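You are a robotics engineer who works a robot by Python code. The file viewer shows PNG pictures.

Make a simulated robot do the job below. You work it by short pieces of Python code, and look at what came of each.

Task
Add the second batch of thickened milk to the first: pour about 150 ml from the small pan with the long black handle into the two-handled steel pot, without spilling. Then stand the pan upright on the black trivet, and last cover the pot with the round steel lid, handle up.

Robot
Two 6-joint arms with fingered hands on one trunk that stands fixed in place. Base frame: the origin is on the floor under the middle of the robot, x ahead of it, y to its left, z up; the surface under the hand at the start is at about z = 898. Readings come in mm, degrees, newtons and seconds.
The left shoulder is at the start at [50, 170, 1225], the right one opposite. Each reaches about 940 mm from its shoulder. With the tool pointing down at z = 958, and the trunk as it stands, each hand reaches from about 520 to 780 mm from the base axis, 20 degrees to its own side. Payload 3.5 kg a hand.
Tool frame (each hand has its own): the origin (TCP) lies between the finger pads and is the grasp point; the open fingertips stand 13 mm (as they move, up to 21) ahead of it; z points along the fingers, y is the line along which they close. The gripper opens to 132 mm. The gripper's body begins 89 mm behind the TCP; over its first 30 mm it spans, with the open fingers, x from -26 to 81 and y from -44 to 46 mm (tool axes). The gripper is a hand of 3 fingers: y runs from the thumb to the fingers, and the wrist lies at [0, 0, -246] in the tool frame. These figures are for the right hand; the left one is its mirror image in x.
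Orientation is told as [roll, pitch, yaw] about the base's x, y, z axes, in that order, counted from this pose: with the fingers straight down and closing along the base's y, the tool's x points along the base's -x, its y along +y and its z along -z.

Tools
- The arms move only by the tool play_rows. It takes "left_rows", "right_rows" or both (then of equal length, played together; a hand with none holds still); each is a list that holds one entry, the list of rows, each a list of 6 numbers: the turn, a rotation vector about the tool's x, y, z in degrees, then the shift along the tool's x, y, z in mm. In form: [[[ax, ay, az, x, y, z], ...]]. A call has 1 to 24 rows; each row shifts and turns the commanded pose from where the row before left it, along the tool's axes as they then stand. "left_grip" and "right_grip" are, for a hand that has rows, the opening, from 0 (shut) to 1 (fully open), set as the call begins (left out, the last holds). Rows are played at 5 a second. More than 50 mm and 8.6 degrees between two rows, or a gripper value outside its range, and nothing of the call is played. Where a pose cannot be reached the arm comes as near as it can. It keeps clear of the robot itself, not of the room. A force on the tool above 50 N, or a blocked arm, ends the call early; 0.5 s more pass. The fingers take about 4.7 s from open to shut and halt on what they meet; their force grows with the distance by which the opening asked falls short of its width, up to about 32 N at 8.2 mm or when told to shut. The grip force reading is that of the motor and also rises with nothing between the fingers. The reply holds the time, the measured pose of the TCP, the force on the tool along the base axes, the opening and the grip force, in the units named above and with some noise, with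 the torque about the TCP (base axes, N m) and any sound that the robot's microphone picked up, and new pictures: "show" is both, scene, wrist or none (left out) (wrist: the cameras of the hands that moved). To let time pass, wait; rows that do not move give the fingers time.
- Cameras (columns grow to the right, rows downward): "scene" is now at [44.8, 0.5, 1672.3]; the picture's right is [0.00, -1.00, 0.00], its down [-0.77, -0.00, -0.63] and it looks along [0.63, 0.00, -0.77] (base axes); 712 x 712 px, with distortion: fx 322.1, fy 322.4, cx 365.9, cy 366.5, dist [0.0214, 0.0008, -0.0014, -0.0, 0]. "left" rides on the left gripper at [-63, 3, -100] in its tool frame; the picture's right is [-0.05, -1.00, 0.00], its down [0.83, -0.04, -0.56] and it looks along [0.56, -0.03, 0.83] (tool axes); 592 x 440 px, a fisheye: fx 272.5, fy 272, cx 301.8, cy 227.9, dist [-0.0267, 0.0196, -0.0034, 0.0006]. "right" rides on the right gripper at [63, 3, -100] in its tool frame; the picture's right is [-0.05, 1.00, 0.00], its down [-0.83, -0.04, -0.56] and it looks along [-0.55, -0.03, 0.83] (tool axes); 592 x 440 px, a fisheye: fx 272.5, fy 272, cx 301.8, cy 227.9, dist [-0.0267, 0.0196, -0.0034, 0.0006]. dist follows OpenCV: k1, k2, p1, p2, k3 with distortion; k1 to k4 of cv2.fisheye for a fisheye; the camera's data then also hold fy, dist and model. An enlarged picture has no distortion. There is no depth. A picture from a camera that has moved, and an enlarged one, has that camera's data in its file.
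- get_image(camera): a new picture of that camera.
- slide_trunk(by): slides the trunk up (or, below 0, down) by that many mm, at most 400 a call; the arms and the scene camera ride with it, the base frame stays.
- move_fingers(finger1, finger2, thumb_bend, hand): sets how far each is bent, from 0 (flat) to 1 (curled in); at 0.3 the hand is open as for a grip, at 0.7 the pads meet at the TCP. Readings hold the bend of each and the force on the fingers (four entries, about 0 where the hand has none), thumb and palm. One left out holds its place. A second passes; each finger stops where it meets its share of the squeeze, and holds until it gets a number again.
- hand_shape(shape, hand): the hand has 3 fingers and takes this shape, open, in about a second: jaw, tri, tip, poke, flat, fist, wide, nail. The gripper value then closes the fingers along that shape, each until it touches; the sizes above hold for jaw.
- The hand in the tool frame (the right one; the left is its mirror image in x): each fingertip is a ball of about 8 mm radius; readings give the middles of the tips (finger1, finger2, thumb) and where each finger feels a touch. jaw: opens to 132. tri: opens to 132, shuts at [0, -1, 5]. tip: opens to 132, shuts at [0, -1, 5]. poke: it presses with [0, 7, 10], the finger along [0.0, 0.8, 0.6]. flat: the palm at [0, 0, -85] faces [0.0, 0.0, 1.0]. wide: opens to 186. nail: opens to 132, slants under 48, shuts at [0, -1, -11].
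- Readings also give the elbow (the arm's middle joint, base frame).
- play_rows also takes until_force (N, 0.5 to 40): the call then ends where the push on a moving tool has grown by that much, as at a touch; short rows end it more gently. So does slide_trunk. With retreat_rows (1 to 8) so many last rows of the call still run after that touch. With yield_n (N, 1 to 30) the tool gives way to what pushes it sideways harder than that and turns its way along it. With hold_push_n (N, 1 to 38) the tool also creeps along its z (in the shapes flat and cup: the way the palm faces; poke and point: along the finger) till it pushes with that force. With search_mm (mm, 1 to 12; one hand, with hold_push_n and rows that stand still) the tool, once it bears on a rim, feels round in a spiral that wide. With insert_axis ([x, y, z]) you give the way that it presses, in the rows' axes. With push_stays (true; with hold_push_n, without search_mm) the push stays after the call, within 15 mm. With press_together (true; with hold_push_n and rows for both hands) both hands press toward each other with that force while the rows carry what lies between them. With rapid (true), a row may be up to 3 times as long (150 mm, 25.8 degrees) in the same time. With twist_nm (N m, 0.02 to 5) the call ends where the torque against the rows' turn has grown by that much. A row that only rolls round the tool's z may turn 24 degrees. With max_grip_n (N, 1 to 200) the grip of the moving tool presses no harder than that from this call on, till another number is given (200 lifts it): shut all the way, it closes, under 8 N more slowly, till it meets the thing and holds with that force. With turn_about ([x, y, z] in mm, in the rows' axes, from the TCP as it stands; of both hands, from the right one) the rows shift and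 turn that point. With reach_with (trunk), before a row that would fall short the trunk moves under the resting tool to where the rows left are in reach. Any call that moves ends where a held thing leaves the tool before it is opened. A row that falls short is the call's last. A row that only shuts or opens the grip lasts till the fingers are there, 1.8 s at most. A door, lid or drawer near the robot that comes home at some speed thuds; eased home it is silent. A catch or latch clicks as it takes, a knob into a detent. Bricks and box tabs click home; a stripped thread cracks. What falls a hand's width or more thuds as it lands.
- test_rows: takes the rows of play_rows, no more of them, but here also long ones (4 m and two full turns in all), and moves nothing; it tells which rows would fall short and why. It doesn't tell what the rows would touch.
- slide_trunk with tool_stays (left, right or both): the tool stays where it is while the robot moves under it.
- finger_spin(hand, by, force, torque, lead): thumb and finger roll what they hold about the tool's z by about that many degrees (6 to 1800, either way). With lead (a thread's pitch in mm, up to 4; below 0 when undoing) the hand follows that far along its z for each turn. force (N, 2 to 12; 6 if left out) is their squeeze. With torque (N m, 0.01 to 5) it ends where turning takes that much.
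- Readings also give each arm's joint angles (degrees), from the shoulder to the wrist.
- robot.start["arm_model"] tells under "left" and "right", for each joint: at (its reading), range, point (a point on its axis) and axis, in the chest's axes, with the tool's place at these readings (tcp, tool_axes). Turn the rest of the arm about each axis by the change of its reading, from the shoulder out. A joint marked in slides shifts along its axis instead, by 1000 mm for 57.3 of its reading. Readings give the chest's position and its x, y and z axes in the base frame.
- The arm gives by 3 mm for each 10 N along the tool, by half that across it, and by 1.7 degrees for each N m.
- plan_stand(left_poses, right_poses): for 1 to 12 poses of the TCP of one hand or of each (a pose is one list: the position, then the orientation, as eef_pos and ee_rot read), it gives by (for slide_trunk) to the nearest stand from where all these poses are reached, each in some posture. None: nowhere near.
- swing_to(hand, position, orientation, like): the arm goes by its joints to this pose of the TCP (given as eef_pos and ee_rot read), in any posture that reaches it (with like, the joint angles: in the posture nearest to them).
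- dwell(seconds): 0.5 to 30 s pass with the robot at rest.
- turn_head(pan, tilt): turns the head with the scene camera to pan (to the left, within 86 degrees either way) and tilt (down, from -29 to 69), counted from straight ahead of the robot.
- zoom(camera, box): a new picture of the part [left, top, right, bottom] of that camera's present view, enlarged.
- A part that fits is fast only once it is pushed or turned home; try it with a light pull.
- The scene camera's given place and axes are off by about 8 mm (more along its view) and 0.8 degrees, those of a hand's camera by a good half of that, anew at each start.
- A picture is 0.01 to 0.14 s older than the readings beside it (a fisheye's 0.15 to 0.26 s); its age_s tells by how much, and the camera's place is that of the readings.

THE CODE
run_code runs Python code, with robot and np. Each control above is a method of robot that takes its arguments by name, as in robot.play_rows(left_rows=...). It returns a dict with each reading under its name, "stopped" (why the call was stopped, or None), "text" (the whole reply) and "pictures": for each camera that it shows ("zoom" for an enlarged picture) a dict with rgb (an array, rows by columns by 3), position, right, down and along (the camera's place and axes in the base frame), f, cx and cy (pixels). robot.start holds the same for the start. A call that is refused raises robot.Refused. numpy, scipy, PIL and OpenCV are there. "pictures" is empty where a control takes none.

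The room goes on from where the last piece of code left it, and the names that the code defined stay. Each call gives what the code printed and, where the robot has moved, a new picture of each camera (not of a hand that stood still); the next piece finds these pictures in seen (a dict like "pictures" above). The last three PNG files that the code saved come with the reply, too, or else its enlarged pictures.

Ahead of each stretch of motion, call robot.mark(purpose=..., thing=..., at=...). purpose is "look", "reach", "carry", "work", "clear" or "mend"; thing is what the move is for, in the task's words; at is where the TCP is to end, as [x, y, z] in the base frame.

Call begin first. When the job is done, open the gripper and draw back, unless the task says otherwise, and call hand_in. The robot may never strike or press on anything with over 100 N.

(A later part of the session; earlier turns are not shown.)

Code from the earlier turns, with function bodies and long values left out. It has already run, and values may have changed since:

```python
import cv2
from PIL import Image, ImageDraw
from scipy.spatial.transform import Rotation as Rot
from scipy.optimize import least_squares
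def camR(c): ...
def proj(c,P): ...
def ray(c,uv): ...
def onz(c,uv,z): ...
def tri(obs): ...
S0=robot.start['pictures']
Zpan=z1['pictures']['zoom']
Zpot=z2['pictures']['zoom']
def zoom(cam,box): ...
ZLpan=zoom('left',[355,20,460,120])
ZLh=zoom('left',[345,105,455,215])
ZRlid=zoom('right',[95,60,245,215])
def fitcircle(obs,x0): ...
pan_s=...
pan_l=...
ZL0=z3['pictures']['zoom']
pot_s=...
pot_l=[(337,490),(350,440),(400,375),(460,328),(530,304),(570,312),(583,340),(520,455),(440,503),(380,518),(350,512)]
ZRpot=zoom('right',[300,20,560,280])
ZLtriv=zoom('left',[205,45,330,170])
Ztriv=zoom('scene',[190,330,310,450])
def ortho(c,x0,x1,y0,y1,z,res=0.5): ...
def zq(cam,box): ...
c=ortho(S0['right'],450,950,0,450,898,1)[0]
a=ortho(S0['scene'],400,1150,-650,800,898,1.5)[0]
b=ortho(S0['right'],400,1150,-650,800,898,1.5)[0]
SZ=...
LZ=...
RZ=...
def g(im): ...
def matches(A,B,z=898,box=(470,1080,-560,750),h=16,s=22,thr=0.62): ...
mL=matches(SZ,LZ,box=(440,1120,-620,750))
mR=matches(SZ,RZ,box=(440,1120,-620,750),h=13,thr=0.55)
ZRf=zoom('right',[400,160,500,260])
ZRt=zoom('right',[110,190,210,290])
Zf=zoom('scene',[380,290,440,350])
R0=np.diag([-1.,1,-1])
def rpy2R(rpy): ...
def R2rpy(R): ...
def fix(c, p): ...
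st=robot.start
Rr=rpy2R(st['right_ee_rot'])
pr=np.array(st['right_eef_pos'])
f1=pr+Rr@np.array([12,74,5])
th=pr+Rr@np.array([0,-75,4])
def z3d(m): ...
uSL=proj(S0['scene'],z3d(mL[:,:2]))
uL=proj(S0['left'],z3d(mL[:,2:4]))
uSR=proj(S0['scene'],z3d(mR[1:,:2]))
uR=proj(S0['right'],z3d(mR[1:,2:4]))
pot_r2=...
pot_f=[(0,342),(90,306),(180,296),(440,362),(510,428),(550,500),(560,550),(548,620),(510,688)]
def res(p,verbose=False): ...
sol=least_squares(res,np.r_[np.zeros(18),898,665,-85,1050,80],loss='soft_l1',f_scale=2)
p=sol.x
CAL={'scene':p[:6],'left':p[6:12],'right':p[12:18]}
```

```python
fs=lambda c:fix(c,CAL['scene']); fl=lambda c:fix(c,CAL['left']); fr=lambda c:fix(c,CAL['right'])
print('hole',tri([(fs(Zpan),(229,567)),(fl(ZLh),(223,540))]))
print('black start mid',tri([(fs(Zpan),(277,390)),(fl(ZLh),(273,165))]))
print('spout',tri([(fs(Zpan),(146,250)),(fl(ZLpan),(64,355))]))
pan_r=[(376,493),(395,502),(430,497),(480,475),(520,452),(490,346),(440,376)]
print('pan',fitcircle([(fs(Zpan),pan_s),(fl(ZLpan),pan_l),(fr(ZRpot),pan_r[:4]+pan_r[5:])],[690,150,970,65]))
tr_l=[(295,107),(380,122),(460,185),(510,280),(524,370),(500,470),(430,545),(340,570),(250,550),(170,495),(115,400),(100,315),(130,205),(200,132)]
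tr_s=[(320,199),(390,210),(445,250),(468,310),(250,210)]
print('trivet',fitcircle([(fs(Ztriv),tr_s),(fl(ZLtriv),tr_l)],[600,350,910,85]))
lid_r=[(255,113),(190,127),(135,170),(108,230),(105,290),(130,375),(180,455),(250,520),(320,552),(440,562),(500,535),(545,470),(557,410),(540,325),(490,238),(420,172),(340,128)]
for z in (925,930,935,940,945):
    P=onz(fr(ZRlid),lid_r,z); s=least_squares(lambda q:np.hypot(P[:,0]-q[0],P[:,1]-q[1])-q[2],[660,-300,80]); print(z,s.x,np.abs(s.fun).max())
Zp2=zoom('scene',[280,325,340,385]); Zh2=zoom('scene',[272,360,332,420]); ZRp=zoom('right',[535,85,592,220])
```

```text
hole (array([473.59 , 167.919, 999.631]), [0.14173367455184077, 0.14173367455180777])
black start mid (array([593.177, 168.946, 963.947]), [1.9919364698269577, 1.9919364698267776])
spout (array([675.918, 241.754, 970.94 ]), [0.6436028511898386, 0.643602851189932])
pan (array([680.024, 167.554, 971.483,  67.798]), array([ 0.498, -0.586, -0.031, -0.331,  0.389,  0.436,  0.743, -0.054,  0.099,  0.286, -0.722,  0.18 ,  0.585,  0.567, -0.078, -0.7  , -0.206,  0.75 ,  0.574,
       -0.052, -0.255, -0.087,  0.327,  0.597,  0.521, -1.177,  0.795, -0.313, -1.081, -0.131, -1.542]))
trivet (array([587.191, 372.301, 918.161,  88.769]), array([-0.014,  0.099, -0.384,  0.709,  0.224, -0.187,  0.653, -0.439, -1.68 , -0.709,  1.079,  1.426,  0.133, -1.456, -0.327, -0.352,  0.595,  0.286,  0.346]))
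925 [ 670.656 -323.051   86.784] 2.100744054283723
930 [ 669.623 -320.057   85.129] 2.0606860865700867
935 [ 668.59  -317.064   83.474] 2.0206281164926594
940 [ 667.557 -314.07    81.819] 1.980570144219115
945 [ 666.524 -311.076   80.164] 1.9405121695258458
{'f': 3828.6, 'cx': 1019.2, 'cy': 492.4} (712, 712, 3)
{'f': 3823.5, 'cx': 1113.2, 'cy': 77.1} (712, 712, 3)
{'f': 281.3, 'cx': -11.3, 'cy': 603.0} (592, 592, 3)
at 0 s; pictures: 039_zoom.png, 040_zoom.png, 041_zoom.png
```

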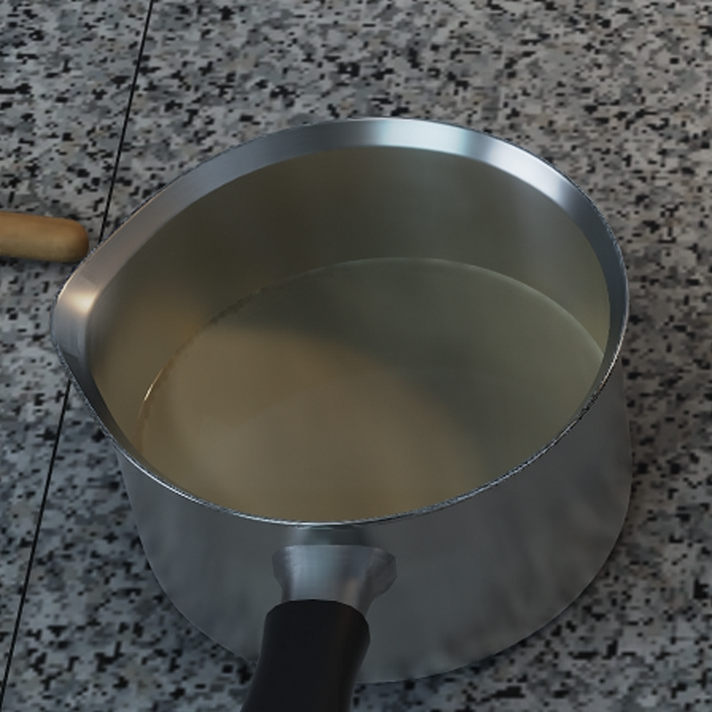

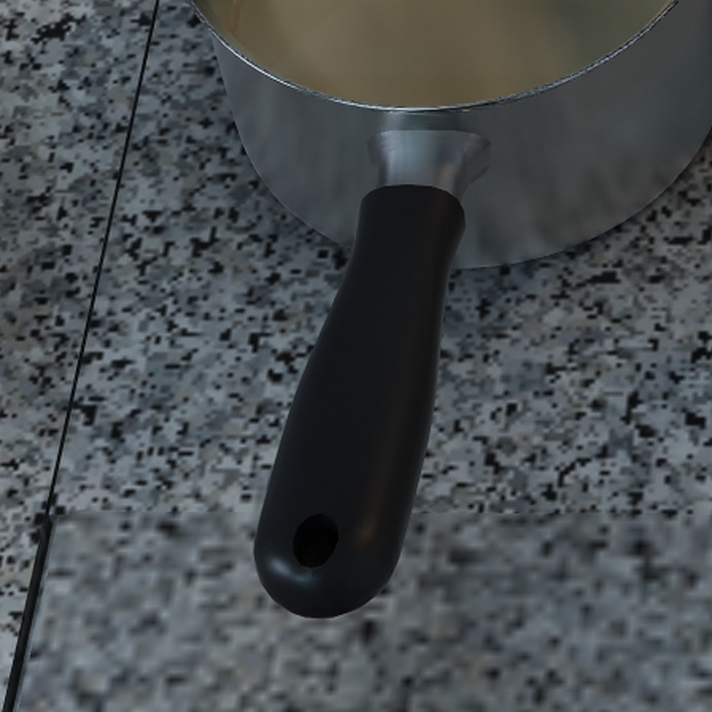

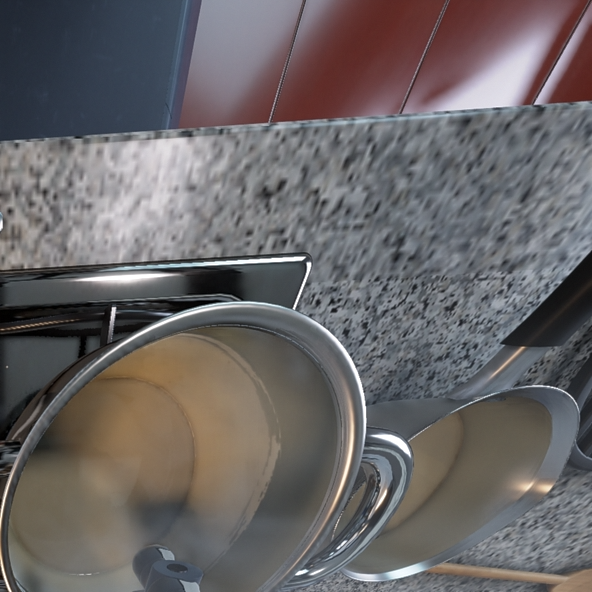

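```python
milk_s=[(140,430),(150,390),(190,338),(250,295),(330,266),(400,257),(470,266),(540,297),(600,350)]
milk_l=[(250,155),(310,170),(350,215),(370,270),(370,330),(350,400),(310,460),(250,502)]
print('milk',fitcircle([(fs(Zp2),milk_s),(fl(ZLpan),milk_l)],[680,167,930,60]))
in_s=[(380,145),(450,153),(520,183),(575,228),(605,285),(609,330),(300,160)]
in_l=[(310,124),(370,143),(410,185),(430,240),(430,310),(410,380),(370,450),(310,505)]
print('flare start',fitcircle([(fs(Zp2),in_s),(fl(ZLpan),in_l)],[680,167,960,60]))
rim_s=[(380,117),(460,125),(540,158),(600,212),(627,280),(620,350),(575,425),(500,477),(420,512),(320,524),(240,513),(175,485),(290,131)]
print('rim',fitcircle([(fs(Zp2),rim_s),(fl(ZLpan),pan_l)],[680,167,960,60]))
print('spout outline',(onz(fs(Zp2),[(220,157),(160,193),(110,238),(65,288),(50,325),(60,362),(90,412),(130,457)],971.5)-[680,167.5,0]))
def draw(c,curves,name=None,scale=1):
    im=Image.fromarray(c['rgb']).copy(); d=ImageDraw.Draw(im)
    for P,col in curves:
        uv=proj(c,P)
        for u in uv: d.ellipse([u[0]-1,u[1]-1,u[0]+1,u[1]+1],fill=col)
    if name: im.save(name)
    return np.array(im)
def circ(x,y,z,r,n=60):
    a=np.linspace(0,2*np.pi,n,endpoint=False); return np.c_[x+r*np.cos(a),y+r*np.sin(a),np.full(n,z)]
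cur=[(circ(680,167.5,971.5,67.8),'red'),(circ(680,167.5,901,63),'lime'),(circ(680,167.5,906,63),'yellow')]
def bright(c,gm=0.6):
    d=dict(c); d['rgb']=(255*(c['rgb']/255.)**gm).astype(np.uint8); return d
draw(bright(fs(Zp2)),cur,'a.png'); draw(bright(fl(ZLpan)),cur,'b.png')
ZRh=zq('right',[555,85,592,135])
ax=np.linspace([593,168,957],[465,168,994],14)
draw(bright(fr(ZRh)),cur+[(ax,'cyan')],'c.png')
```

```text
milk (array([679.991, 167.368, 923.968,  62.75 ]), array([-0.811,  0.484,  0.366,  0.23 , -0.088,  0.137, -0.478, -1.45 , -0.45 ,  0.835,  0.419, -0.533,  0.042,  0.403,  1.211,  1.043, -1.361]))
flare start (array([679.792, 167.968, 965.594,  63.2  ]), array([ 0.789,  0.44 , -0.846, -0.737, -0.36 , -0.092, -1.093,  0.44 ,  0.223,  0.273,  0.419,  0.204, -0.038,  0.391, -0.013]))
rim (array([680.119, 167.554, 971.592,  67.818]), array([ 0.087,  0.269, -0.189, -0.088, -0.076,  0.065,  0.453, -0.738,  0.233,  0.084, -0.197, -0.885, -0.799,  0.445,  0.416, -0.228, -0.838, -0.33 ,  0.657,
        0.519, -0.067, -0.227, -0.029,  0.397,  0.664,  0.403]))
spout outline [[ 53.32   40.75  971.5  ]
 [ 40.412  54.265 971.5  ]
 [ 24.623  64.547 971.5  ]
 [  7.476  73.098 971.5  ]
 [ -4.932  74.782 971.5  ]
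 [-17.092  70.313 971.5  ]
 [-33.183  60.395 971.5  ]
 [-47.345  48.531 971.5  ]]
at 0 s; pictures: a.png, b.png, c.png
```

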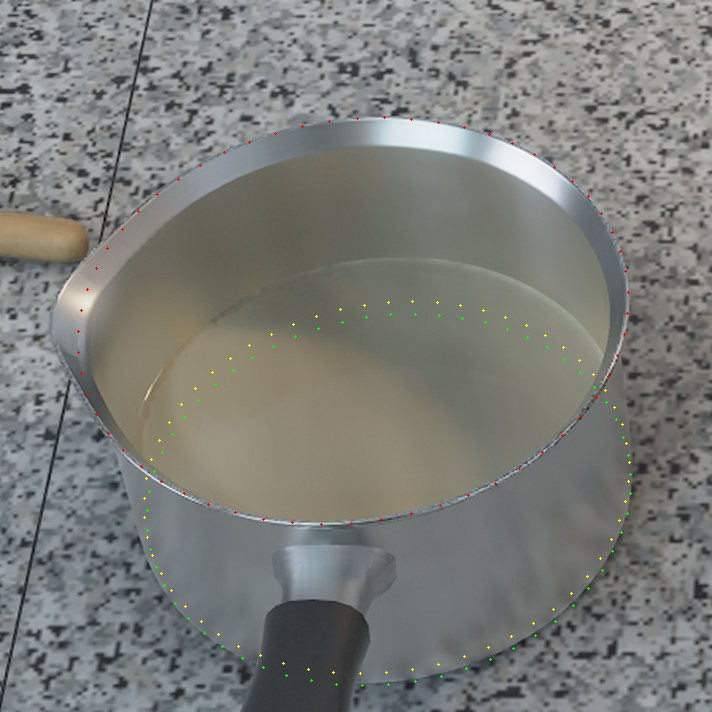

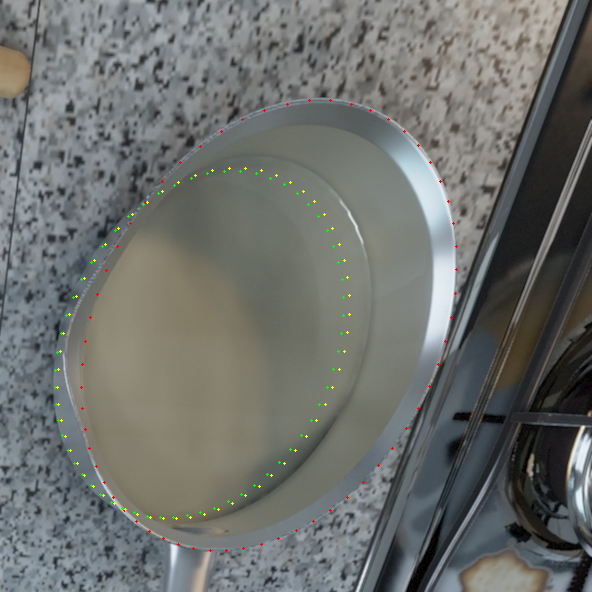

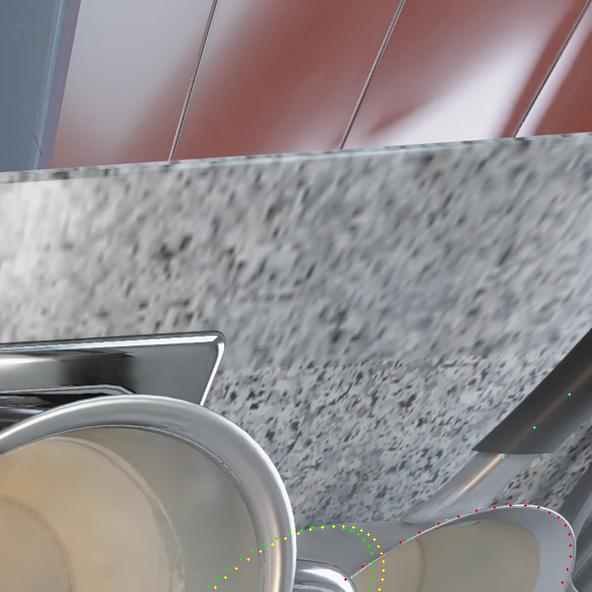

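```python
for u,v in (((313,252),(296,411)),((410,448),(364,305))):
    P,e=tri([(fr(ZRf),u),(fs(Zf),v)]); print(Rr.T@(P-pr),e)
A=zoom('left',[545,60,592,140]); B=zoom('scene',[385,215,500,330]); C=zoom('scene',[180,200,280,300])
for n,c in zip('abc',(A,B,C)): Image.fromarray(bright(c)['rgb']).save(n+'.png')
```

```text
[ 19.761  69.782 -16.214] [0.03405576261712237, 0.034055762616948405]
[ 20.657  58.364 -48.011] [0.030086951602442128, 0.030086951602684233]
{'f': 356.7, 'cx': -173.2, 'cy': 764.8} (592, 592, 3)
{'f': 2001.5, 'cx': -117.9, 'cy': 935.4} (712, 712, 3)
{'f': 2314.6, 'cx': 1324.1, 'cy': 1183.8} (712, 712, 3)
at 0 s; pictures: a.png, b.png, c.png
```

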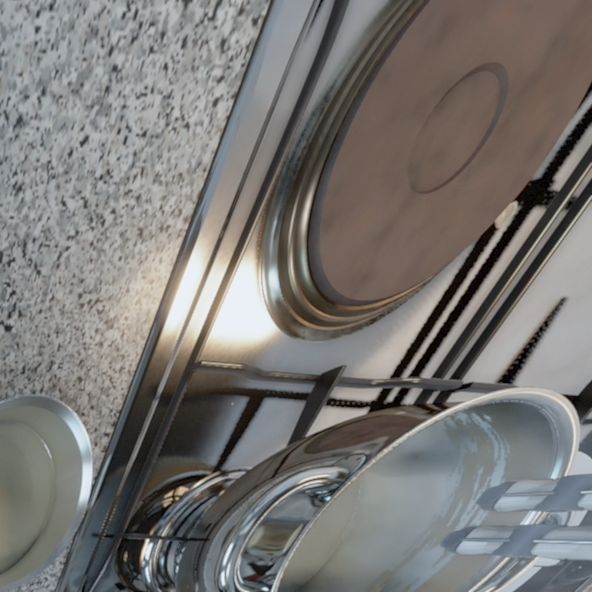

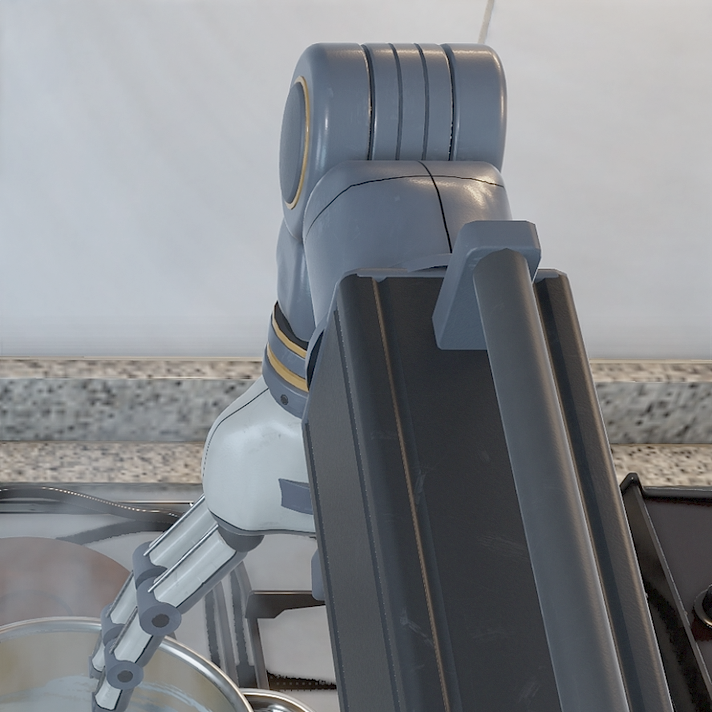

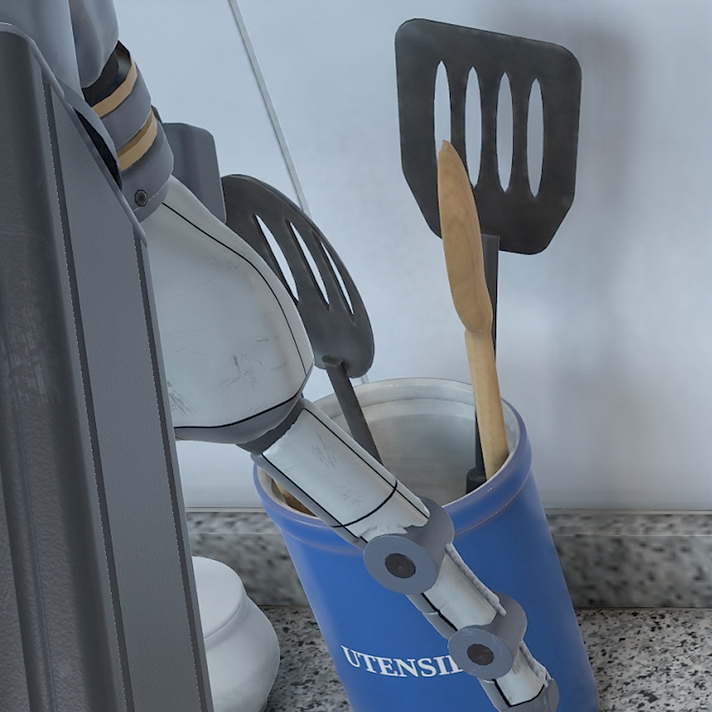

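```python
def grid(c,name,step=50,gm=0.5,crop=None,k=1):
    im=bright(c,gm)['rgb']; x0,y0=0,0
    if crop: x0,y0,x1,y1=crop; im=im[y0:y1,x0:x1]
    im=Image.fromarray(im); im=im.resize((im.width*k,im.height*k),Image.BICUBIC); d=ImageDraw.Draw(im)
    for u in range(-(-x0//step)*step,x0+im.width//k,step):
        d.text(((u-x0)*k+2,2),str(u),fill='yellow')
        for v in range(-(-y0//step)*step,y0+im.height//k,step):
            X,Y=(u-x0+.5)*k,(v-y0+.5)*k; d.line([X-3,Y,X+3,Y],fill='red'); d.line([X,Y-3,X,Y+3],fill='red')
    for v in range(-(-y0//step)*step,y0+im.height//k,step): d.text((2,(v-y0)*k+2),str(v),fill='yellow')
    im.save(name)
grid(Zh2,'a.png',crop=(220,160,500,640),k=2,step=25); grid(ZLh,'b.png',crop=(150,130,350,580),k=2,step=25); grid(ZRh,'c.png',crop=(440,310,592,480),k=5,step=20)
```

```text
at 0 s; pictures: a.png, b.png, c.png
```

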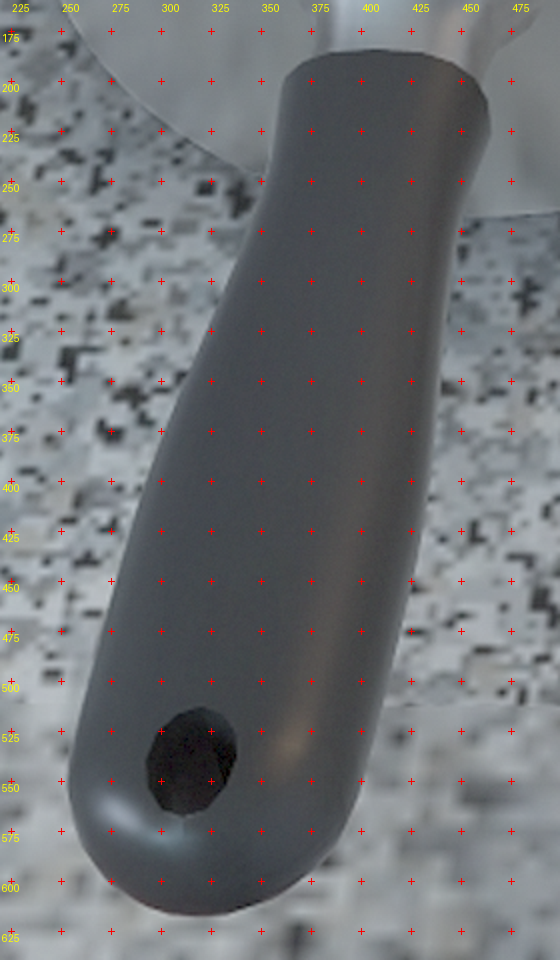

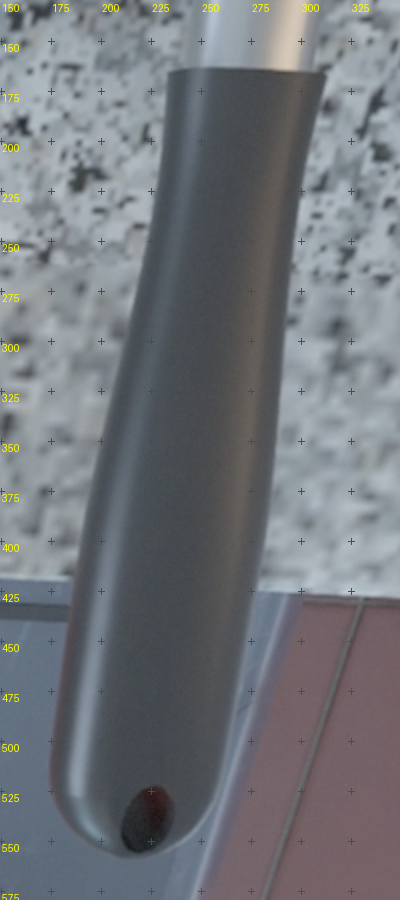

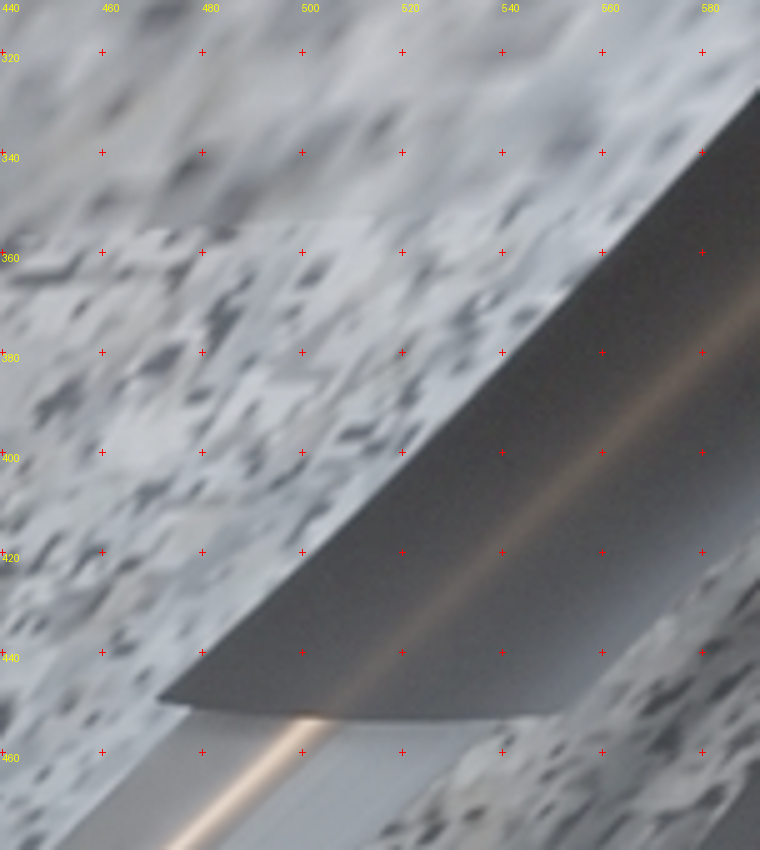

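```python
def un(pts,x0,y0,k): return np.array(pts,float)/k+[x0-.5,y0-.5]
E=[(fs(Zh2),un([(282,85),(274,130),(266,190),(243,250),(215,320),(185,385),(158,445),(132,520),(110,590),(90,665),(72,740),(67,790)],220,160,2)),
(fs(Zh2),un([(490,130),(472,180),(457,235),(447,300),(440,380),(434,450),(425,520),(408,600),(392,680),(376,745),(358,805)],220,160,2)),
(fl(ZLh),un([(168,73),(163,130),(156,200),(145,265),(130,330),(112,400),(95,480),(80,560),(64,650),(52,730),(49,770)],150,130,2)),
(fl(ZLh),un([(327,75),(313,130),(300,200),(290,270),(284,340),(279,410),(273,480),(262,560),(246,650),(230,730),(220,785)],150,130,2)),
(fr(ZRh),un([(157,698),(300,567),(450,420),(600,255),(758,88)],440,310,5)),
(fr(ZRh),un([(568,712),(660,620),(758,522)],440,310,5))]
sl=np.radians(16); ha=np.array([np.cos(sl),0,-np.sin(sl)]); hn=np.array([np.sin(sl),0,np.cos(sl)]); O=np.array([591,168,958.])
def tang(c,uv,s):
    # tangent line in the section s (y,n)
    d=ray(c,uv); o=c['position']-O
    oo=np.array([o[1],o@hn]); dd=np.c_[d[:,1],d@hn]
    t=-(dd@oo)/np.sum(dd**2,1); ss=-(o@ha+t*(d@ha))
    ang=np.arctan2(dd[:,1],dd[:,0])
    if s<ss.min()-3 or s>ss.max()+3: return None
    a=np.interp(s,ss,ang); n=np.array([-np.sin(a),np.cos(a)]); return n,n@oo
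for s in (1,10,20,30,40,50,60,70,80,90,100,110,118):
    L=[tang(c,uv,s) for c,uv in E]; rows=[]
    for i in (0,2,4):
        if L[i] and L[i+1]: rows.append(((L[i][0]+L[i+1][0])/2,(L[i][1]+L[i+1][1])/2,abs(L[i][1]-L[i+1][1])))
    N=np.array([r[0] for r in rows]); ctr=np.linalg.lstsq(N,np.array([r[1] for r in rows]),rcond=None)[0]; c2=np.linalg.lstsq(N[:2],np.array([r[1] for r in rows[:2]]),rcond=None)[0]
    print(s,ctr,c2,[(round(float(np.degrees(np.arctan2(r[0][1],r[0][0])))),round(float(r[2]),1)) for r in rows], O-s*ha+ctr[0]*np.array([0,1,0])+ctr[1]*hn)
d=ray(fl(ZLh),[(215,559)])[0]; o=fl(ZLh)['position']; print(o+d*(168-o[1])/d[1])
d=ray(fs(Zh2),[(318,617)])[0]; o=fs(Zh2)['position']; print(o+d*(168-o[1])/d[1])
```

```text
1 [ 0.11  -0.541] [ 0.092 -0.698] [(17, 24.6), (-21, 24.5), (56, 22.8)] [589.889 168.11  957.755]
10 [ 0.151 -0.595] [ 0.128 -0.797] [(17, 23.5), (-21, 23.2), (56, 21.3)] [581.223 168.151 960.185]
20 [-0.151 -1.051] [-0.151 -1.051] [(17, 22.5), (-21, 22.6)] [571.485 167.849 962.502]
30 [-0.146 -0.969] [-0.146 -0.969] [(17, 23.6), (-21, 23.0)] [561.895 167.854 965.338]
40 [-0.2  -1.11] [-0.2  -1.11] [(17, 25.1), (-21, 24.6)] [552.244 167.8   967.959]
50 [-0.197 -1.27 ] [-0.197 -1.27 ] [(17, 26.9), (-21, 26.5)] [542.587 167.803 970.561]
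60 [-0.185 -1.134] [-0.185 -1.134] [(17, 28.8), (-21, 28.1)] [533.012 167.815 973.448]
70 [-0.123 -1.007] [-0.123 -1.007] [(17, 30.3), (-21, 29.2)] [523.434 167.877 976.327]
80 [-0.022 -0.974] [-0.022 -0.974] [(17, 30.8), (-21, 29.8)] [513.831 167.978 979.115]
90 [ 0.074 -1.248] [ 0.074 -1.248] [(17, 31.2), (-21, 30.1)] [504.142 168.074 981.607]
100 [ 0.129 -1.679] [ 0.129 -1.679] [(17, 31.4), (-21, 30.1)] [494.411 168.129 983.95 ]
110 [ 0.185 -1.92 ] [ 0.185 -1.92 ] [(17, 31.0), (-21, 29.9)] [484.732 168.185 986.475]
118 [ 0.11  -1.597] [ 0.11  -1.597] [(17, 30.5), (-21, 29.4)] [477.131 168.11  988.99 ]
[464.464 168.    997.413]
[462.927 168.    987.007]
at 0 s; pictures: none, as the robot has not moved
```

```python
SH=np.array([49.8,-170.3,1225.0]); LW=246.4
def Rx(a): return Rot.from_euler('x',a,degrees=True).as_matrix()
def Ry(a): return Rot.from_euler('y',a,degrees=True).as_matrix()
def Rz(a): return Rot.from_euler('z',a,degrees=True).as_matrix()
def chain(q): return Rz(-q[0])@Ry(-(q[1]-90))@Rx(q[3])@Ry(-q[4])@Rx(q[5])
q0=np.array([0,99.13,12.63,0,-99.13,-90]); RT=chain(q0).T@R0
def fk(q):
    R=chain(q)@RT; W=SH+(Rz(-q[0])@Ry(-(q[1]-90)))[:,0]*(420.1+17.453*q[2]); return W+LW*R[:,2],R
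def ik(p,R,sg=-1):
    v=p-LW*R[:,2]-SH; d=np.linalg.norm(v)
    q1=-np.degrees(np.arctan2(v[1],v[0])); q2=90+np.degrees(np.arcsin(v[2]/d))
    M=(Rz(-q1)@Ry(-(q2-90))).T@R@RT.T
    a,b,c=Rot.from_matrix(M).as_euler('XYX',degrees=True)
    w=lambda x:(x+180)%360-180
    return np.array([q1,q2,(d-420.1)/17.453]+([a,-b,c] if sg<0 else [w(a+180),b,w(c+180)]))
print(fk(q0)[0],ik(pr,Rr))
def T(p,R): M=np.eye(4); M[:3,:3]=R; M[:3,3]=p; return M
inv=np.linalg.inv
PAN0=T([680,167.6,901],np.eye(3))   # pan frame: base centre, x away from the handle, y to the spout
neck=np.array([571.5,167.9,962.5])
def grip_pose(alpha=25,z0=4,s=0,roll=0):
    a=np.radians(16+alpha); z=np.array([np.cos(a),0,-np.sin(a)]); x=np.array([np.sin(a),0,np.cos(a)])
    R=Rot.from_rotvec(ha*np.radians(roll)).as_matrix()@np.c_[x,np.cross(z,x),z]; return T(neck-s*ha-z0*R[:,2],R)
G=grip_pose(); PG=inv(PAN0)@G
ikT=lambda M,sg=-1:ik(M[:3,3],M[:3,:3],sg)
print('grip',ikT(G),R2rpy(G[:3,:3]))
POT=np.array([666.1,-83.6,1055.5]); LIP=np.array([0,74.5,70.])
def pan_pour(yaw,tilt,off,h):
    R=Rz(yaw)@Rx(-tilt); lip=POT+Rz(yaw)@np.array([0,off,h]); return T(lip-R@LIP,R)
for yaw in (40,50,60,70,80,90):
    for tilt,h in ((0,100),(25,75),(45,55),(70,32)):
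        print(yaw,tilt,ikT(pan_pour(yaw,tilt,15,h)@PG).round(1))
for yaw in (0,30,50,60,70):
    print('triv',yaw,ikT(T([587,372,918],Rz(yaw))@PG).round(1))
for yaw in (-90,90): print('lid',ik(np.array([667,-314,970.]),rpy2R([0,0,yaw])).round(1),ik(np.array([666,-84,1110.]),rpy2R([0,0,yaw])).round(1))
print(robot.test_rows(right_rows=[[[0,0,90,0,0,-50],[0,0,90,0,-500,0]]])['text'])
print(robot.test_rows(right_rows=[[[0,0,90,-200,0,0]]])['text'])
print(robot.test_rows(right_rows=[[[0,0,90,0,200,0]]])['text'])
```

```text
[ 682.216 -170.3   1080.236] [ -0.117  98.968  12.725   0.    -99.068 -89.983]
grip [-45.468  78.303   3.689 -45.153 -49.36  156.914] [  0.  49. 180.]
40 0 [ 19.4 100.8   2.3  42.2 -75.2  29.1]
40 25 [ 13.9 101.3  -1.2  32.  -57.4  18. ]
40 45 [  8.1  97.9  -4.1  23.6 -39.   10.4]
40 70 [  0.1  87.2  -6.8   4.5 -10.2  10.8]
50 0 [ 20.9  99.7   5.2  46.  -82.4  20. ]
50 25 [ 17.7 100.2   1.3  41.1 -64.6   4.8]
50 45 [ 14.3  97.2  -2.1  40.9 -47.1 -10.1]
50 70 [  9.5  87.4  -5.4  61.5 -22.6 -48.9]
60 0 [ 21.1  98.8   8.2  48.2 -89.2  12.5]
60 25 [ 19.8  99.2   4.   46.8 -72.1  -5.2]
60 45 [ 18.4  96.4   0.5  50.7 -56.6 -23.2]
60 70 [ 16.4  87.7  -3.2  71.8 -38.3 -61.6]
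70 0 [ 20.5  98.1  11.2  49.3 -95.7   5.8]
70 25 [ 20.6  98.3   7.   50.4 -79.5 -13.1]
70 45 [ 20.6  95.8   3.4  56.3 -66.  -32. ]
70 70 [ 20.7  88.   -0.4  75.1 -52.1 -67. ]
80 0 [  19.2   97.5   14.    49.6 -101.8   -0.3]
80 25 [ 20.3  97.6   9.9  52.5 -86.7 -19.7]
80 45 [ 21.4  95.2   6.4  59.5 -74.8 -38.6]
80 70 [ 23.   88.2   2.7  76.4 -64.  -70.2]
90 0 [  17.3   97.    16.8   49.1 -107.6   -6.2]
90 25 [ 19.3  97.   12.8  53.6 -93.4 -25.6]
90 45 [ 21.2  94.7   9.5  61.4 -83.1 -43.9]
90 70 [ 23.7  88.4   6.   77.  -74.5 -72.7]
triv 0 [-66.2  82.2  10.2 -48.6 -67.  170. ]
triv 30 [-54.6  80.5   4.  -30.5 -38.3 131.6]
triv 50 [-42.3  80.1   3.1  11.  -31.9  75.5]
triv 60 [-36.3  80.4   3.9  29.7 -37.8  49.6]
triv 70 [-31.1  80.9   5.4  40.5 -46.9  31.9]
lid [ 13.1  89.2  12.2  -0.  -89.2 -13.1] [  -8.   101.9   12.4   -0.  -101.9    8. ]
lid [ 13.1  89.2  12.2   0.  -89.2 166.9] [  -8.   101.9   12.4    0.  -101.9 -172. ]
right hand would fall short: row 2 (row 2: joint 3 at its end (1 is at the shoulder); short by 261.0 mm and 47.0 degrees; no clear posture reaches the last pose from here; with reach_with the robot looks for a place from which the rows are in reach)
right fingertips at the last pose, as now bent (base frame): [[194.0, -244.0, 1125.0], [170.0, -244.0, 1125.0], [182.0, -95.0, 1126.0]]
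right hand would fall short: row 1 (row 1: joint 3 at its end (1 is at the shoulder); short by 143.0 mm and 63.0 degrees; no clear posture reaches the last pose from here; with reach_with the robot looks for a place from which the rows are in reach)
right fingertips at the last pose, as now bent (base frame): [[956.0, -158.0, 1075.0], [956.0, -182.0, 1075.0], [807.0, -170.0, 1076.0]]
every row is in reach
right fingertips at the last pose, as now bent (base frame): [[756.0, 42.0, 1075.0], [756.0, 18.0, 1075.0], [607.0, 30.0, 1076.0]]
at 0 s; pictures: scene
```

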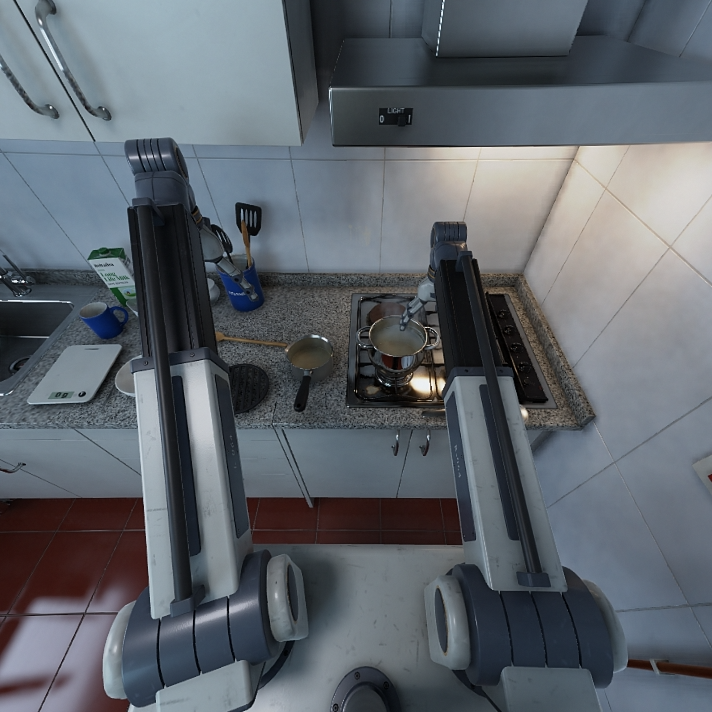

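```python
def rows_from(T0,Ts):
    rows=[];A=T0
    for B in Ts:
        D=inv(A)@B; rows.append([float(v) for v in np.r_[Rot.from_matrix(D[:3,:3]).as_rotvec(degrees=True),D[:3,3]]]); A=B
    return rows
def meas(r): return T(r['right_eef_pos'],rpy2R(r['right_ee_rot']))
def show(r):
    print('\n'.join(l for l in r['text'].split('\n') if not l.startswith('left_') and not l.startswith('chest axes')))
def bez(P,t):
    P=[np.array(p,float) for p in P]
    while len(P)>1: P=[a*(1-t)+b*t for a,b in zip(P[:-1],P[1:])]
    return P[0]
def ease(n,a=0.2):
    t=(np.arange(n)+.5)/n; v=np.minimum(1,np.minimum(t,1-t)/a); return np.cumsum(v)/v.sum()
CMD=T([682,-170,1080],R0)
PRE=T(G[:3,3]+55*hn,G[:3,:3])
axis=(np.array([0,0,-1.])+G[:3,2]); axis/=np.linalg.norm(axis)
Ts=[]
for t,u in zip(ease(24,0.1),ease(24,0.15)):
    R=Rot.from_rotvec(axis*np.pi*t).as_matrix()@R0
    p_=bez([CMD[:3,3],CMD[:3,3]+[0,0,90],PRE[:3,3]+[50,-60,120],PRE[:3,3]],u); Ts.append(T(p_,R))
for M in Ts:
    tips=(M@np.array([[12,74,5,1],[-12,74,5,1],[0,-75,4,1],[0,0,13,1]]).T).T[:,:3]
    print(M[:3,3].round(),ikT(M).round(1),'lowest',tips[:,2].min().round()-8)
rows=rows_from(CMD,Ts); print(np.linalg.norm(np.array(rows)[:,:3],axis=1).max(),np.abs(Ts[-1]-PRE).max())
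print(robot.test_rows(right_rows=[rows])['text'])
```

```text
[ 682. -170. 1082.] [  0.2  99.3  12.6   0.7 -99.3 -88.6] lowest 1061.0
[ 682. -169. 1087.] [  1.   99.7  12.6   2.9 -99.6 -84.2] lowest 1066.0
[ 681. -167. 1095.] [  2.1 100.4  12.6   6.4 -99.8 -77.2] lowest 1074.0
[ 680. -161. 1105.] [  2.9 101.2  12.3   9.8 -99.7 -69.6] lowest 1081.0
[ 679. -151. 1114.] [  3.2 101.8  12.   13.  -99.  -61.8] lowest 1085.0
[ 676. -139. 1120.] [  3.3 102.3  11.4  15.9 -97.6 -53.7] lowest 1089.0
[ 673. -124. 1126.] [  2.9 102.6  10.7  18.5 -95.6 -45.4] lowest 1091.0
[ 670. -107. 1129.] [  2.2 102.8   9.9  20.7 -92.9 -36.9] lowest 1092.0
[ 666.  -88. 1131.] [  1.  102.8   9.   22.3 -89.6 -28.3] lowest 1091.0
[ 662.  -67. 1132.] [ -0.5 102.7   8.   23.3 -85.8 -19.4] lowest 1090.0
[ 657.  -46. 1130.] [ -2.5 102.3   6.9  23.6 -81.4 -10.3] lowest 1088.0
[ 652.  -24. 1128.] [ -5.  101.8   5.8  23.  -76.5  -0.8] lowest 1085.0
[ 646.   -1. 1124.] [ -7.9 101.    4.8  21.5 -71.2   9.4] lowest 1082.0
[ 640.   22. 1118.] [-11.3 100.    3.9  18.8 -65.8  20.3] lowest 1077.0
[ 634.   45. 1111.] [-15.1  98.7   3.1  14.9 -60.4  32.2] lowest 1071.0
[ 628.   67. 1102.] [-19.2  97.2   2.5   9.5 -55.3  45.4] lowest 1065.0
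[ 621.   88. 1092.] [-23.5  95.4   2.1   2.5 -51.   60.1] lowest 1058.0
[ 614.  107. 1081.] [-27.9  93.5   1.9  -5.8 -47.9  76.2] lowest 1050.0
[ 607.  125. 1068.] [-32.1  91.4   2.  -14.9 -46.3  93.1] lowest 1041.0
[ 600.  141. 1054.] [-36.1  89.3   2.3 -23.8 -46.3 110.1] lowest 1031.0
[ 593.  155. 1039.] [-39.6  87.2   2.8 -31.7 -47.8 126. ] lowest 1020.0
[ 588.  163. 1028.] [-42.3  85.7   3.3 -37.5 -50.4 139.8] lowest 1011.0
[ 585.  167. 1020.] [-43.7  84.9   3.7 -40.3 -52.4 147.7] lowest 1001.0
[ 584.  168. 1018.] [-44.2  84.7   3.9 -41.1 -53.1 150.2] lowest 998.0
8.307692307692333 5.155420975504246e-16
every row is in reach
right fingertips at the last pose, as now bent (base frame): [[596.0, 94.0, 1024.0], [580.0, 94.0, 1006.0], [587.0, 243.0, 1016.0]]
at 0 s; pictures: scene
```

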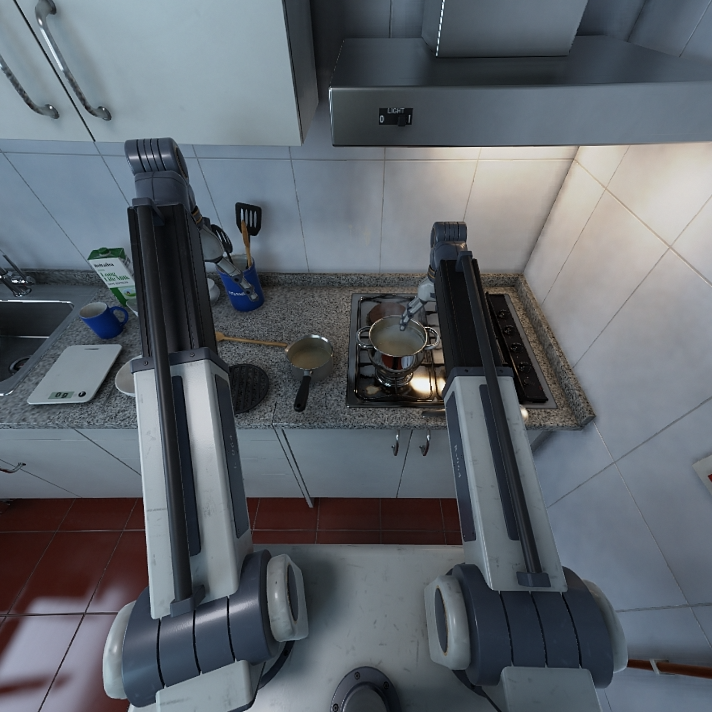

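```python
ZRlidh=zq('right',[110,110,195,195])
PRE=T(G[:3,3]+42*hn,G[:3,:3]); Ts=[]
for t,u in zip(ease(24,0.1),ease(24,0.15)):
    R=Rot.from_rotvec(axis*np.pi*t).as_matrix()@R0
    p_=bez([CMD[:3,3],CMD[:3,3]+[0,0,95],PRE[:3,3]+[50,-60,130],PRE[:3,3]],u); Ts.append(T(p_,R))
def play(Ts,**kw):
    global CMD,r
    r=robot.play_rows(right_rows=[rows_from(CMD,Ts)],**kw)
    CMD=Ts[-1].copy() if not r['stopped'] else meas(r)
    D=inv(Ts[-1])@meas(r); show(r); print('stopped',r['stopped'],'err base',meas(r)[:3,3]-Ts[-1][:3,3],'rot tool',Rot.from_matrix(D[:3,:3]).as_rotvec(degrees=True))
    return r
robot.mark(purpose='reach',thing='small pan with the long black handle',at=G[:3,3].tolist())
play(Ts,right_grip=0.4)
```

```text
time: 5.9
right_eef_pos: [580.7, 167.6, 1006.6]
right_ee_rot: [0.4, 48.9, -179.4]
right_contact_force: [-0.2, -0.1, 0.2]
right_wrist_torque: [0.0, -0.03, -0.03]
right_grip_width: 52.0
right_grip_force: 0.1
right_shape: jaw
right_bend: [0.54, 0.54, 0.54]
right_finger forces: [0.1, 0.0, 0.0, 0.1, 0.0, 0.0]
right_fingertips: [[11.9, 33.9, 6.3], [-13.2, 34.9, 6.1], [-0.2, -35.1, 4.3]]
right_joint angles: [-44.4, 83.4, 0.0, 3.8, -41.8, -52.3, 151.0]
right_elbow: [324.8, 98.9, 1183.6]
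right joints allow a turn about the tool's z of: [20.0, -320.0]
trunk travel left (down, up): [-710.0, 0.0]
chest position: [0.7, 0.4, 1224.3]
head pan, tilt: [0.2, 50.7]
stopped None err base [ 0.642 -0.3    1.103] rot tool [ 0.052 -0.099 -0.394]
at 6 s; pictures: scene, right, 052_zoom.png
```

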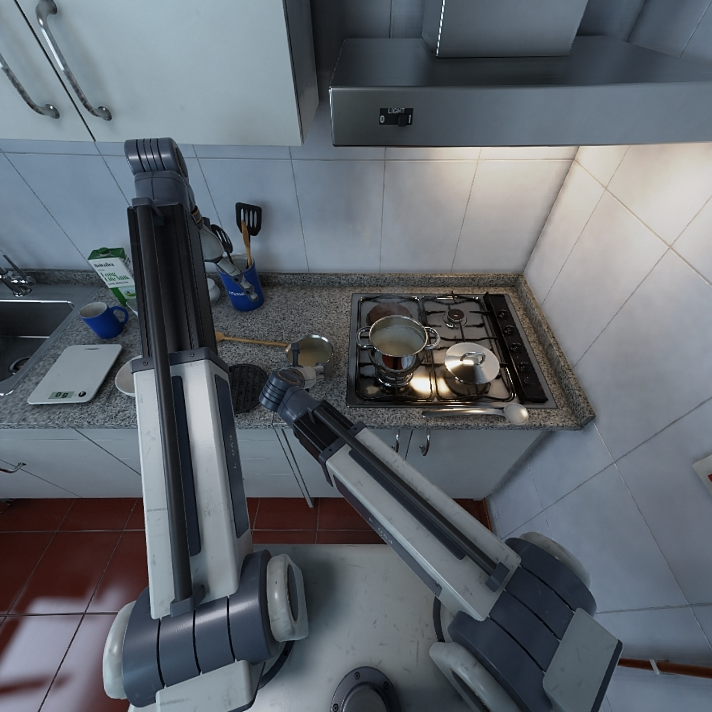

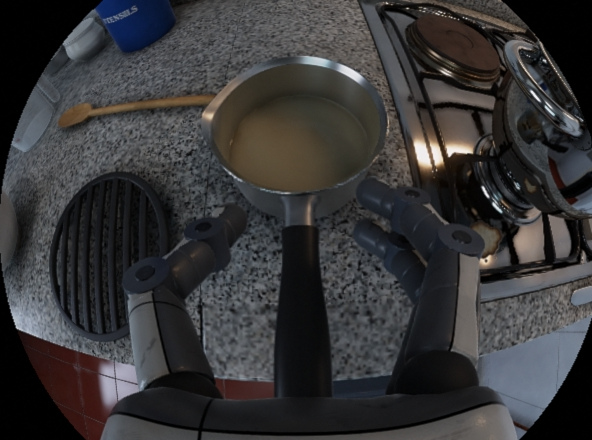

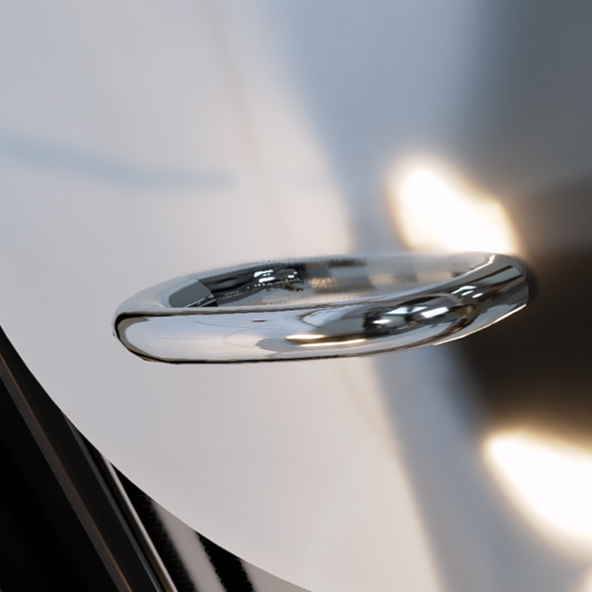

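```python
V1=dict(seen); r1=r; M1=meas(r)
cR=fr(seen['right'])
def toolpt(c,M,uv,x):
    d=M[:3,:3].T@ray(c,uv)[0]; o=M[:3,:3].T@(c['position']-M[:3,3]); return o+d*(x-o[0])/d[0]
print('DIP',toolpt(cR,M1,(411,192),20),'PIP',toolpt(cR,M1,(461,236),20.6),'thumb',toolpt(cR,M1,(204,226),8.5),toolpt(cR,M1,(145,272),9))
Z1p=zq('right',[195,45,400,250]); Z1h=zq('right',[200,200,400,400])
cur=[(circ(680,167.5,971.5,67.8),'red'),(circ(680,167.5,901,64),'lime'),(circ(680,167.5,924,63),'yellow'),(np.array([neck-s*ha for s in range(-20,111,10)]),'cyan')]
a=draw(bright(fr(Z1p)),cur); b=draw(bright(fr(Z1h)),cur); Image.fromarray(np.hstack([a,b])).save('a.png')
ZL1=zq('left',[340,95,480,235]); draw(bright(fl(ZL1)),cur,'b.png')
Zlid=zq('scene',[437,330,507,400]); Zpot1=zq('scene',[355,303,445,393]); Image.fromarray(np.hstack([Zlid['rgb'],Zpot1['rgb']])).save('c.png')
```

```text
DIP [20.    47.051 -7.508] PIP [ 20.6    53.204 -41.702] thumb [  8.5   -42.458  -9.825] [  9.    -57.722 -41.025]
at 6 s; pictures: a.png, b.png, c.png
```

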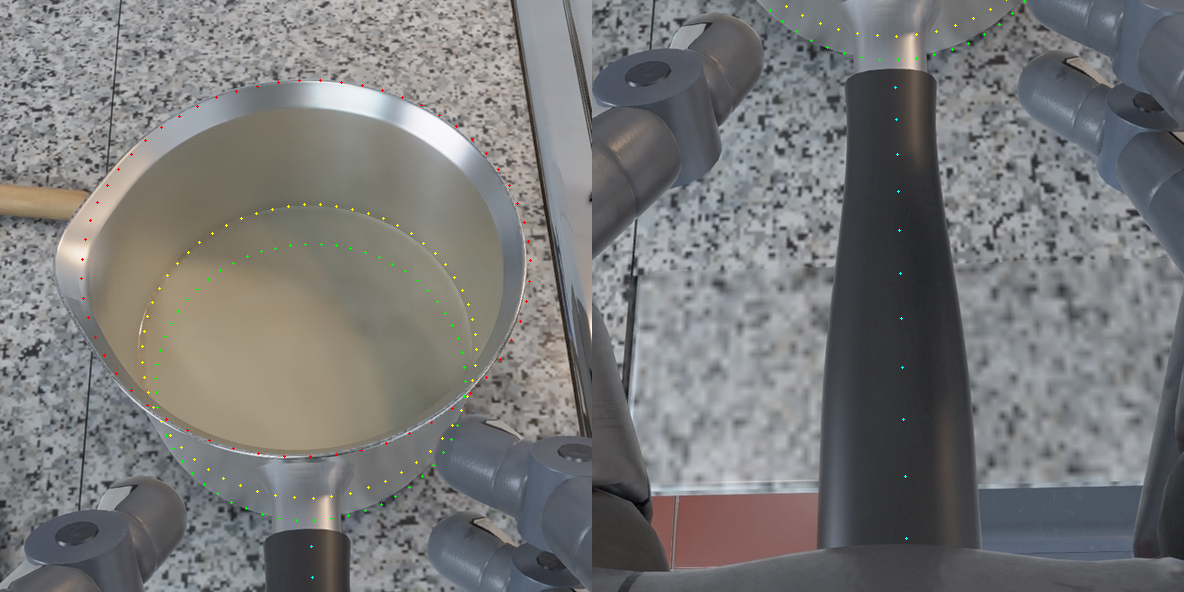

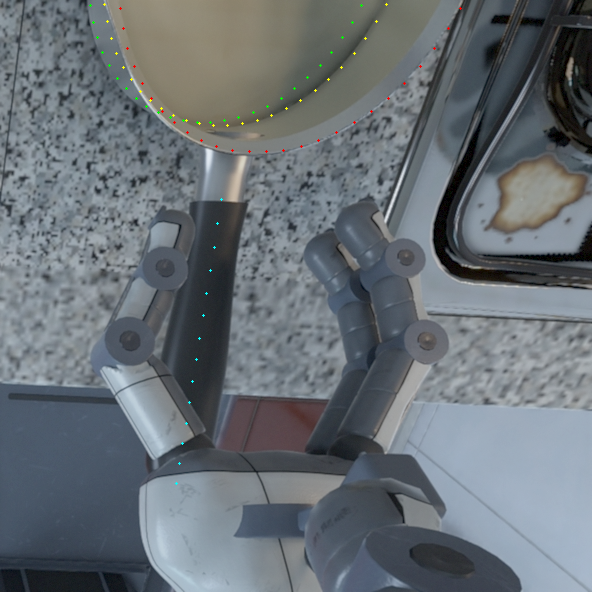

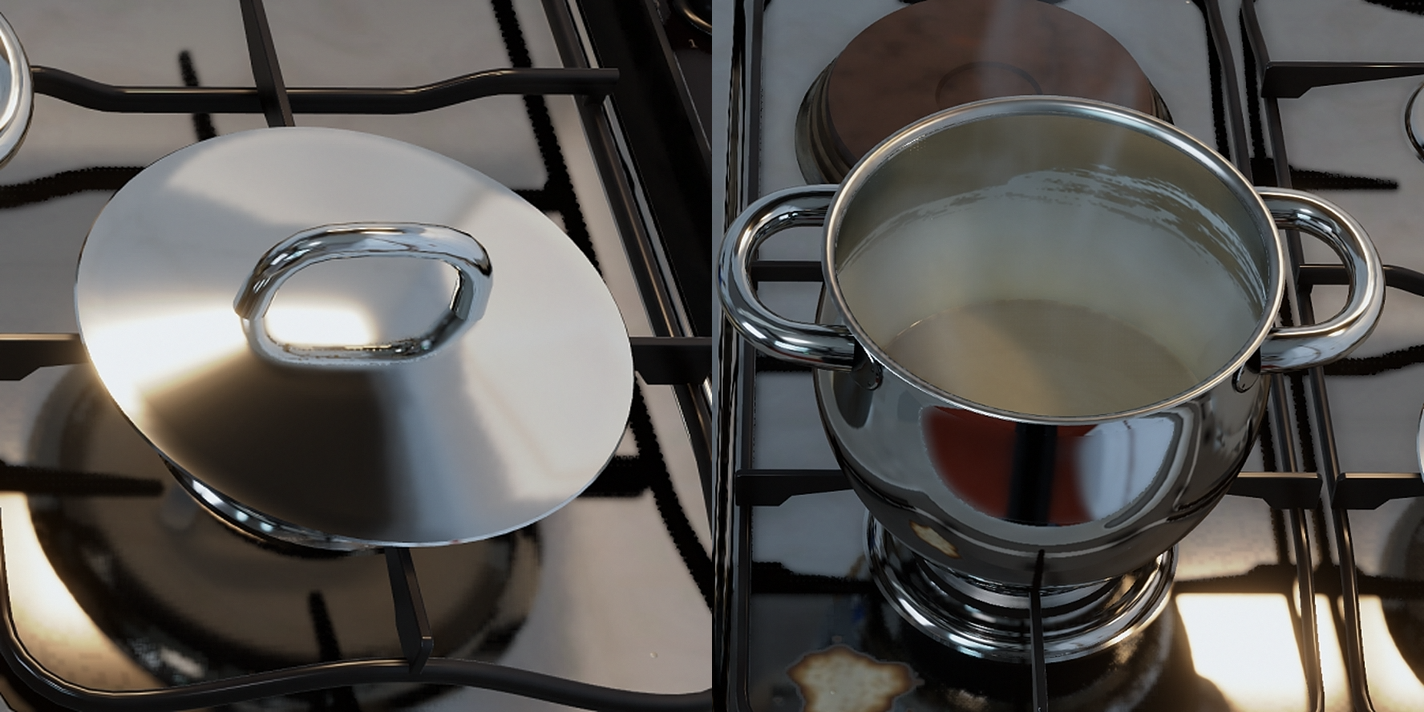

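```python
x=robot.get_image(camera='right'); print(x.keys()); print(x['text'][:600])
G=grip_pose(25,4,-9); G[1,3]+=0.6; PG=inv(PAN0)@G
def lerp(A,B,ts):
    D=Rot.from_matrix(A[:3,:3].T@B[:3,:3]).as_rotvec()
    return [T(A[:3,3]*(1-t)+B[:3,3]*t,A[:3,:3]@Rot.from_rotvec(D*t).as_matrix()) for t in ts]
print(G)
```

```text
dict_keys(['stopped', 'text', 'taken', 'pictures'])
taken
[[  0.656   0.      0.755 577.133]
 [  0.     -1.      0.    168.5  ]
 [  0.755   0.     -0.656 962.643]
 [  0.      0.      0.      1.   ]]
at 6 s; pictures: none, as the robot has not moved
```

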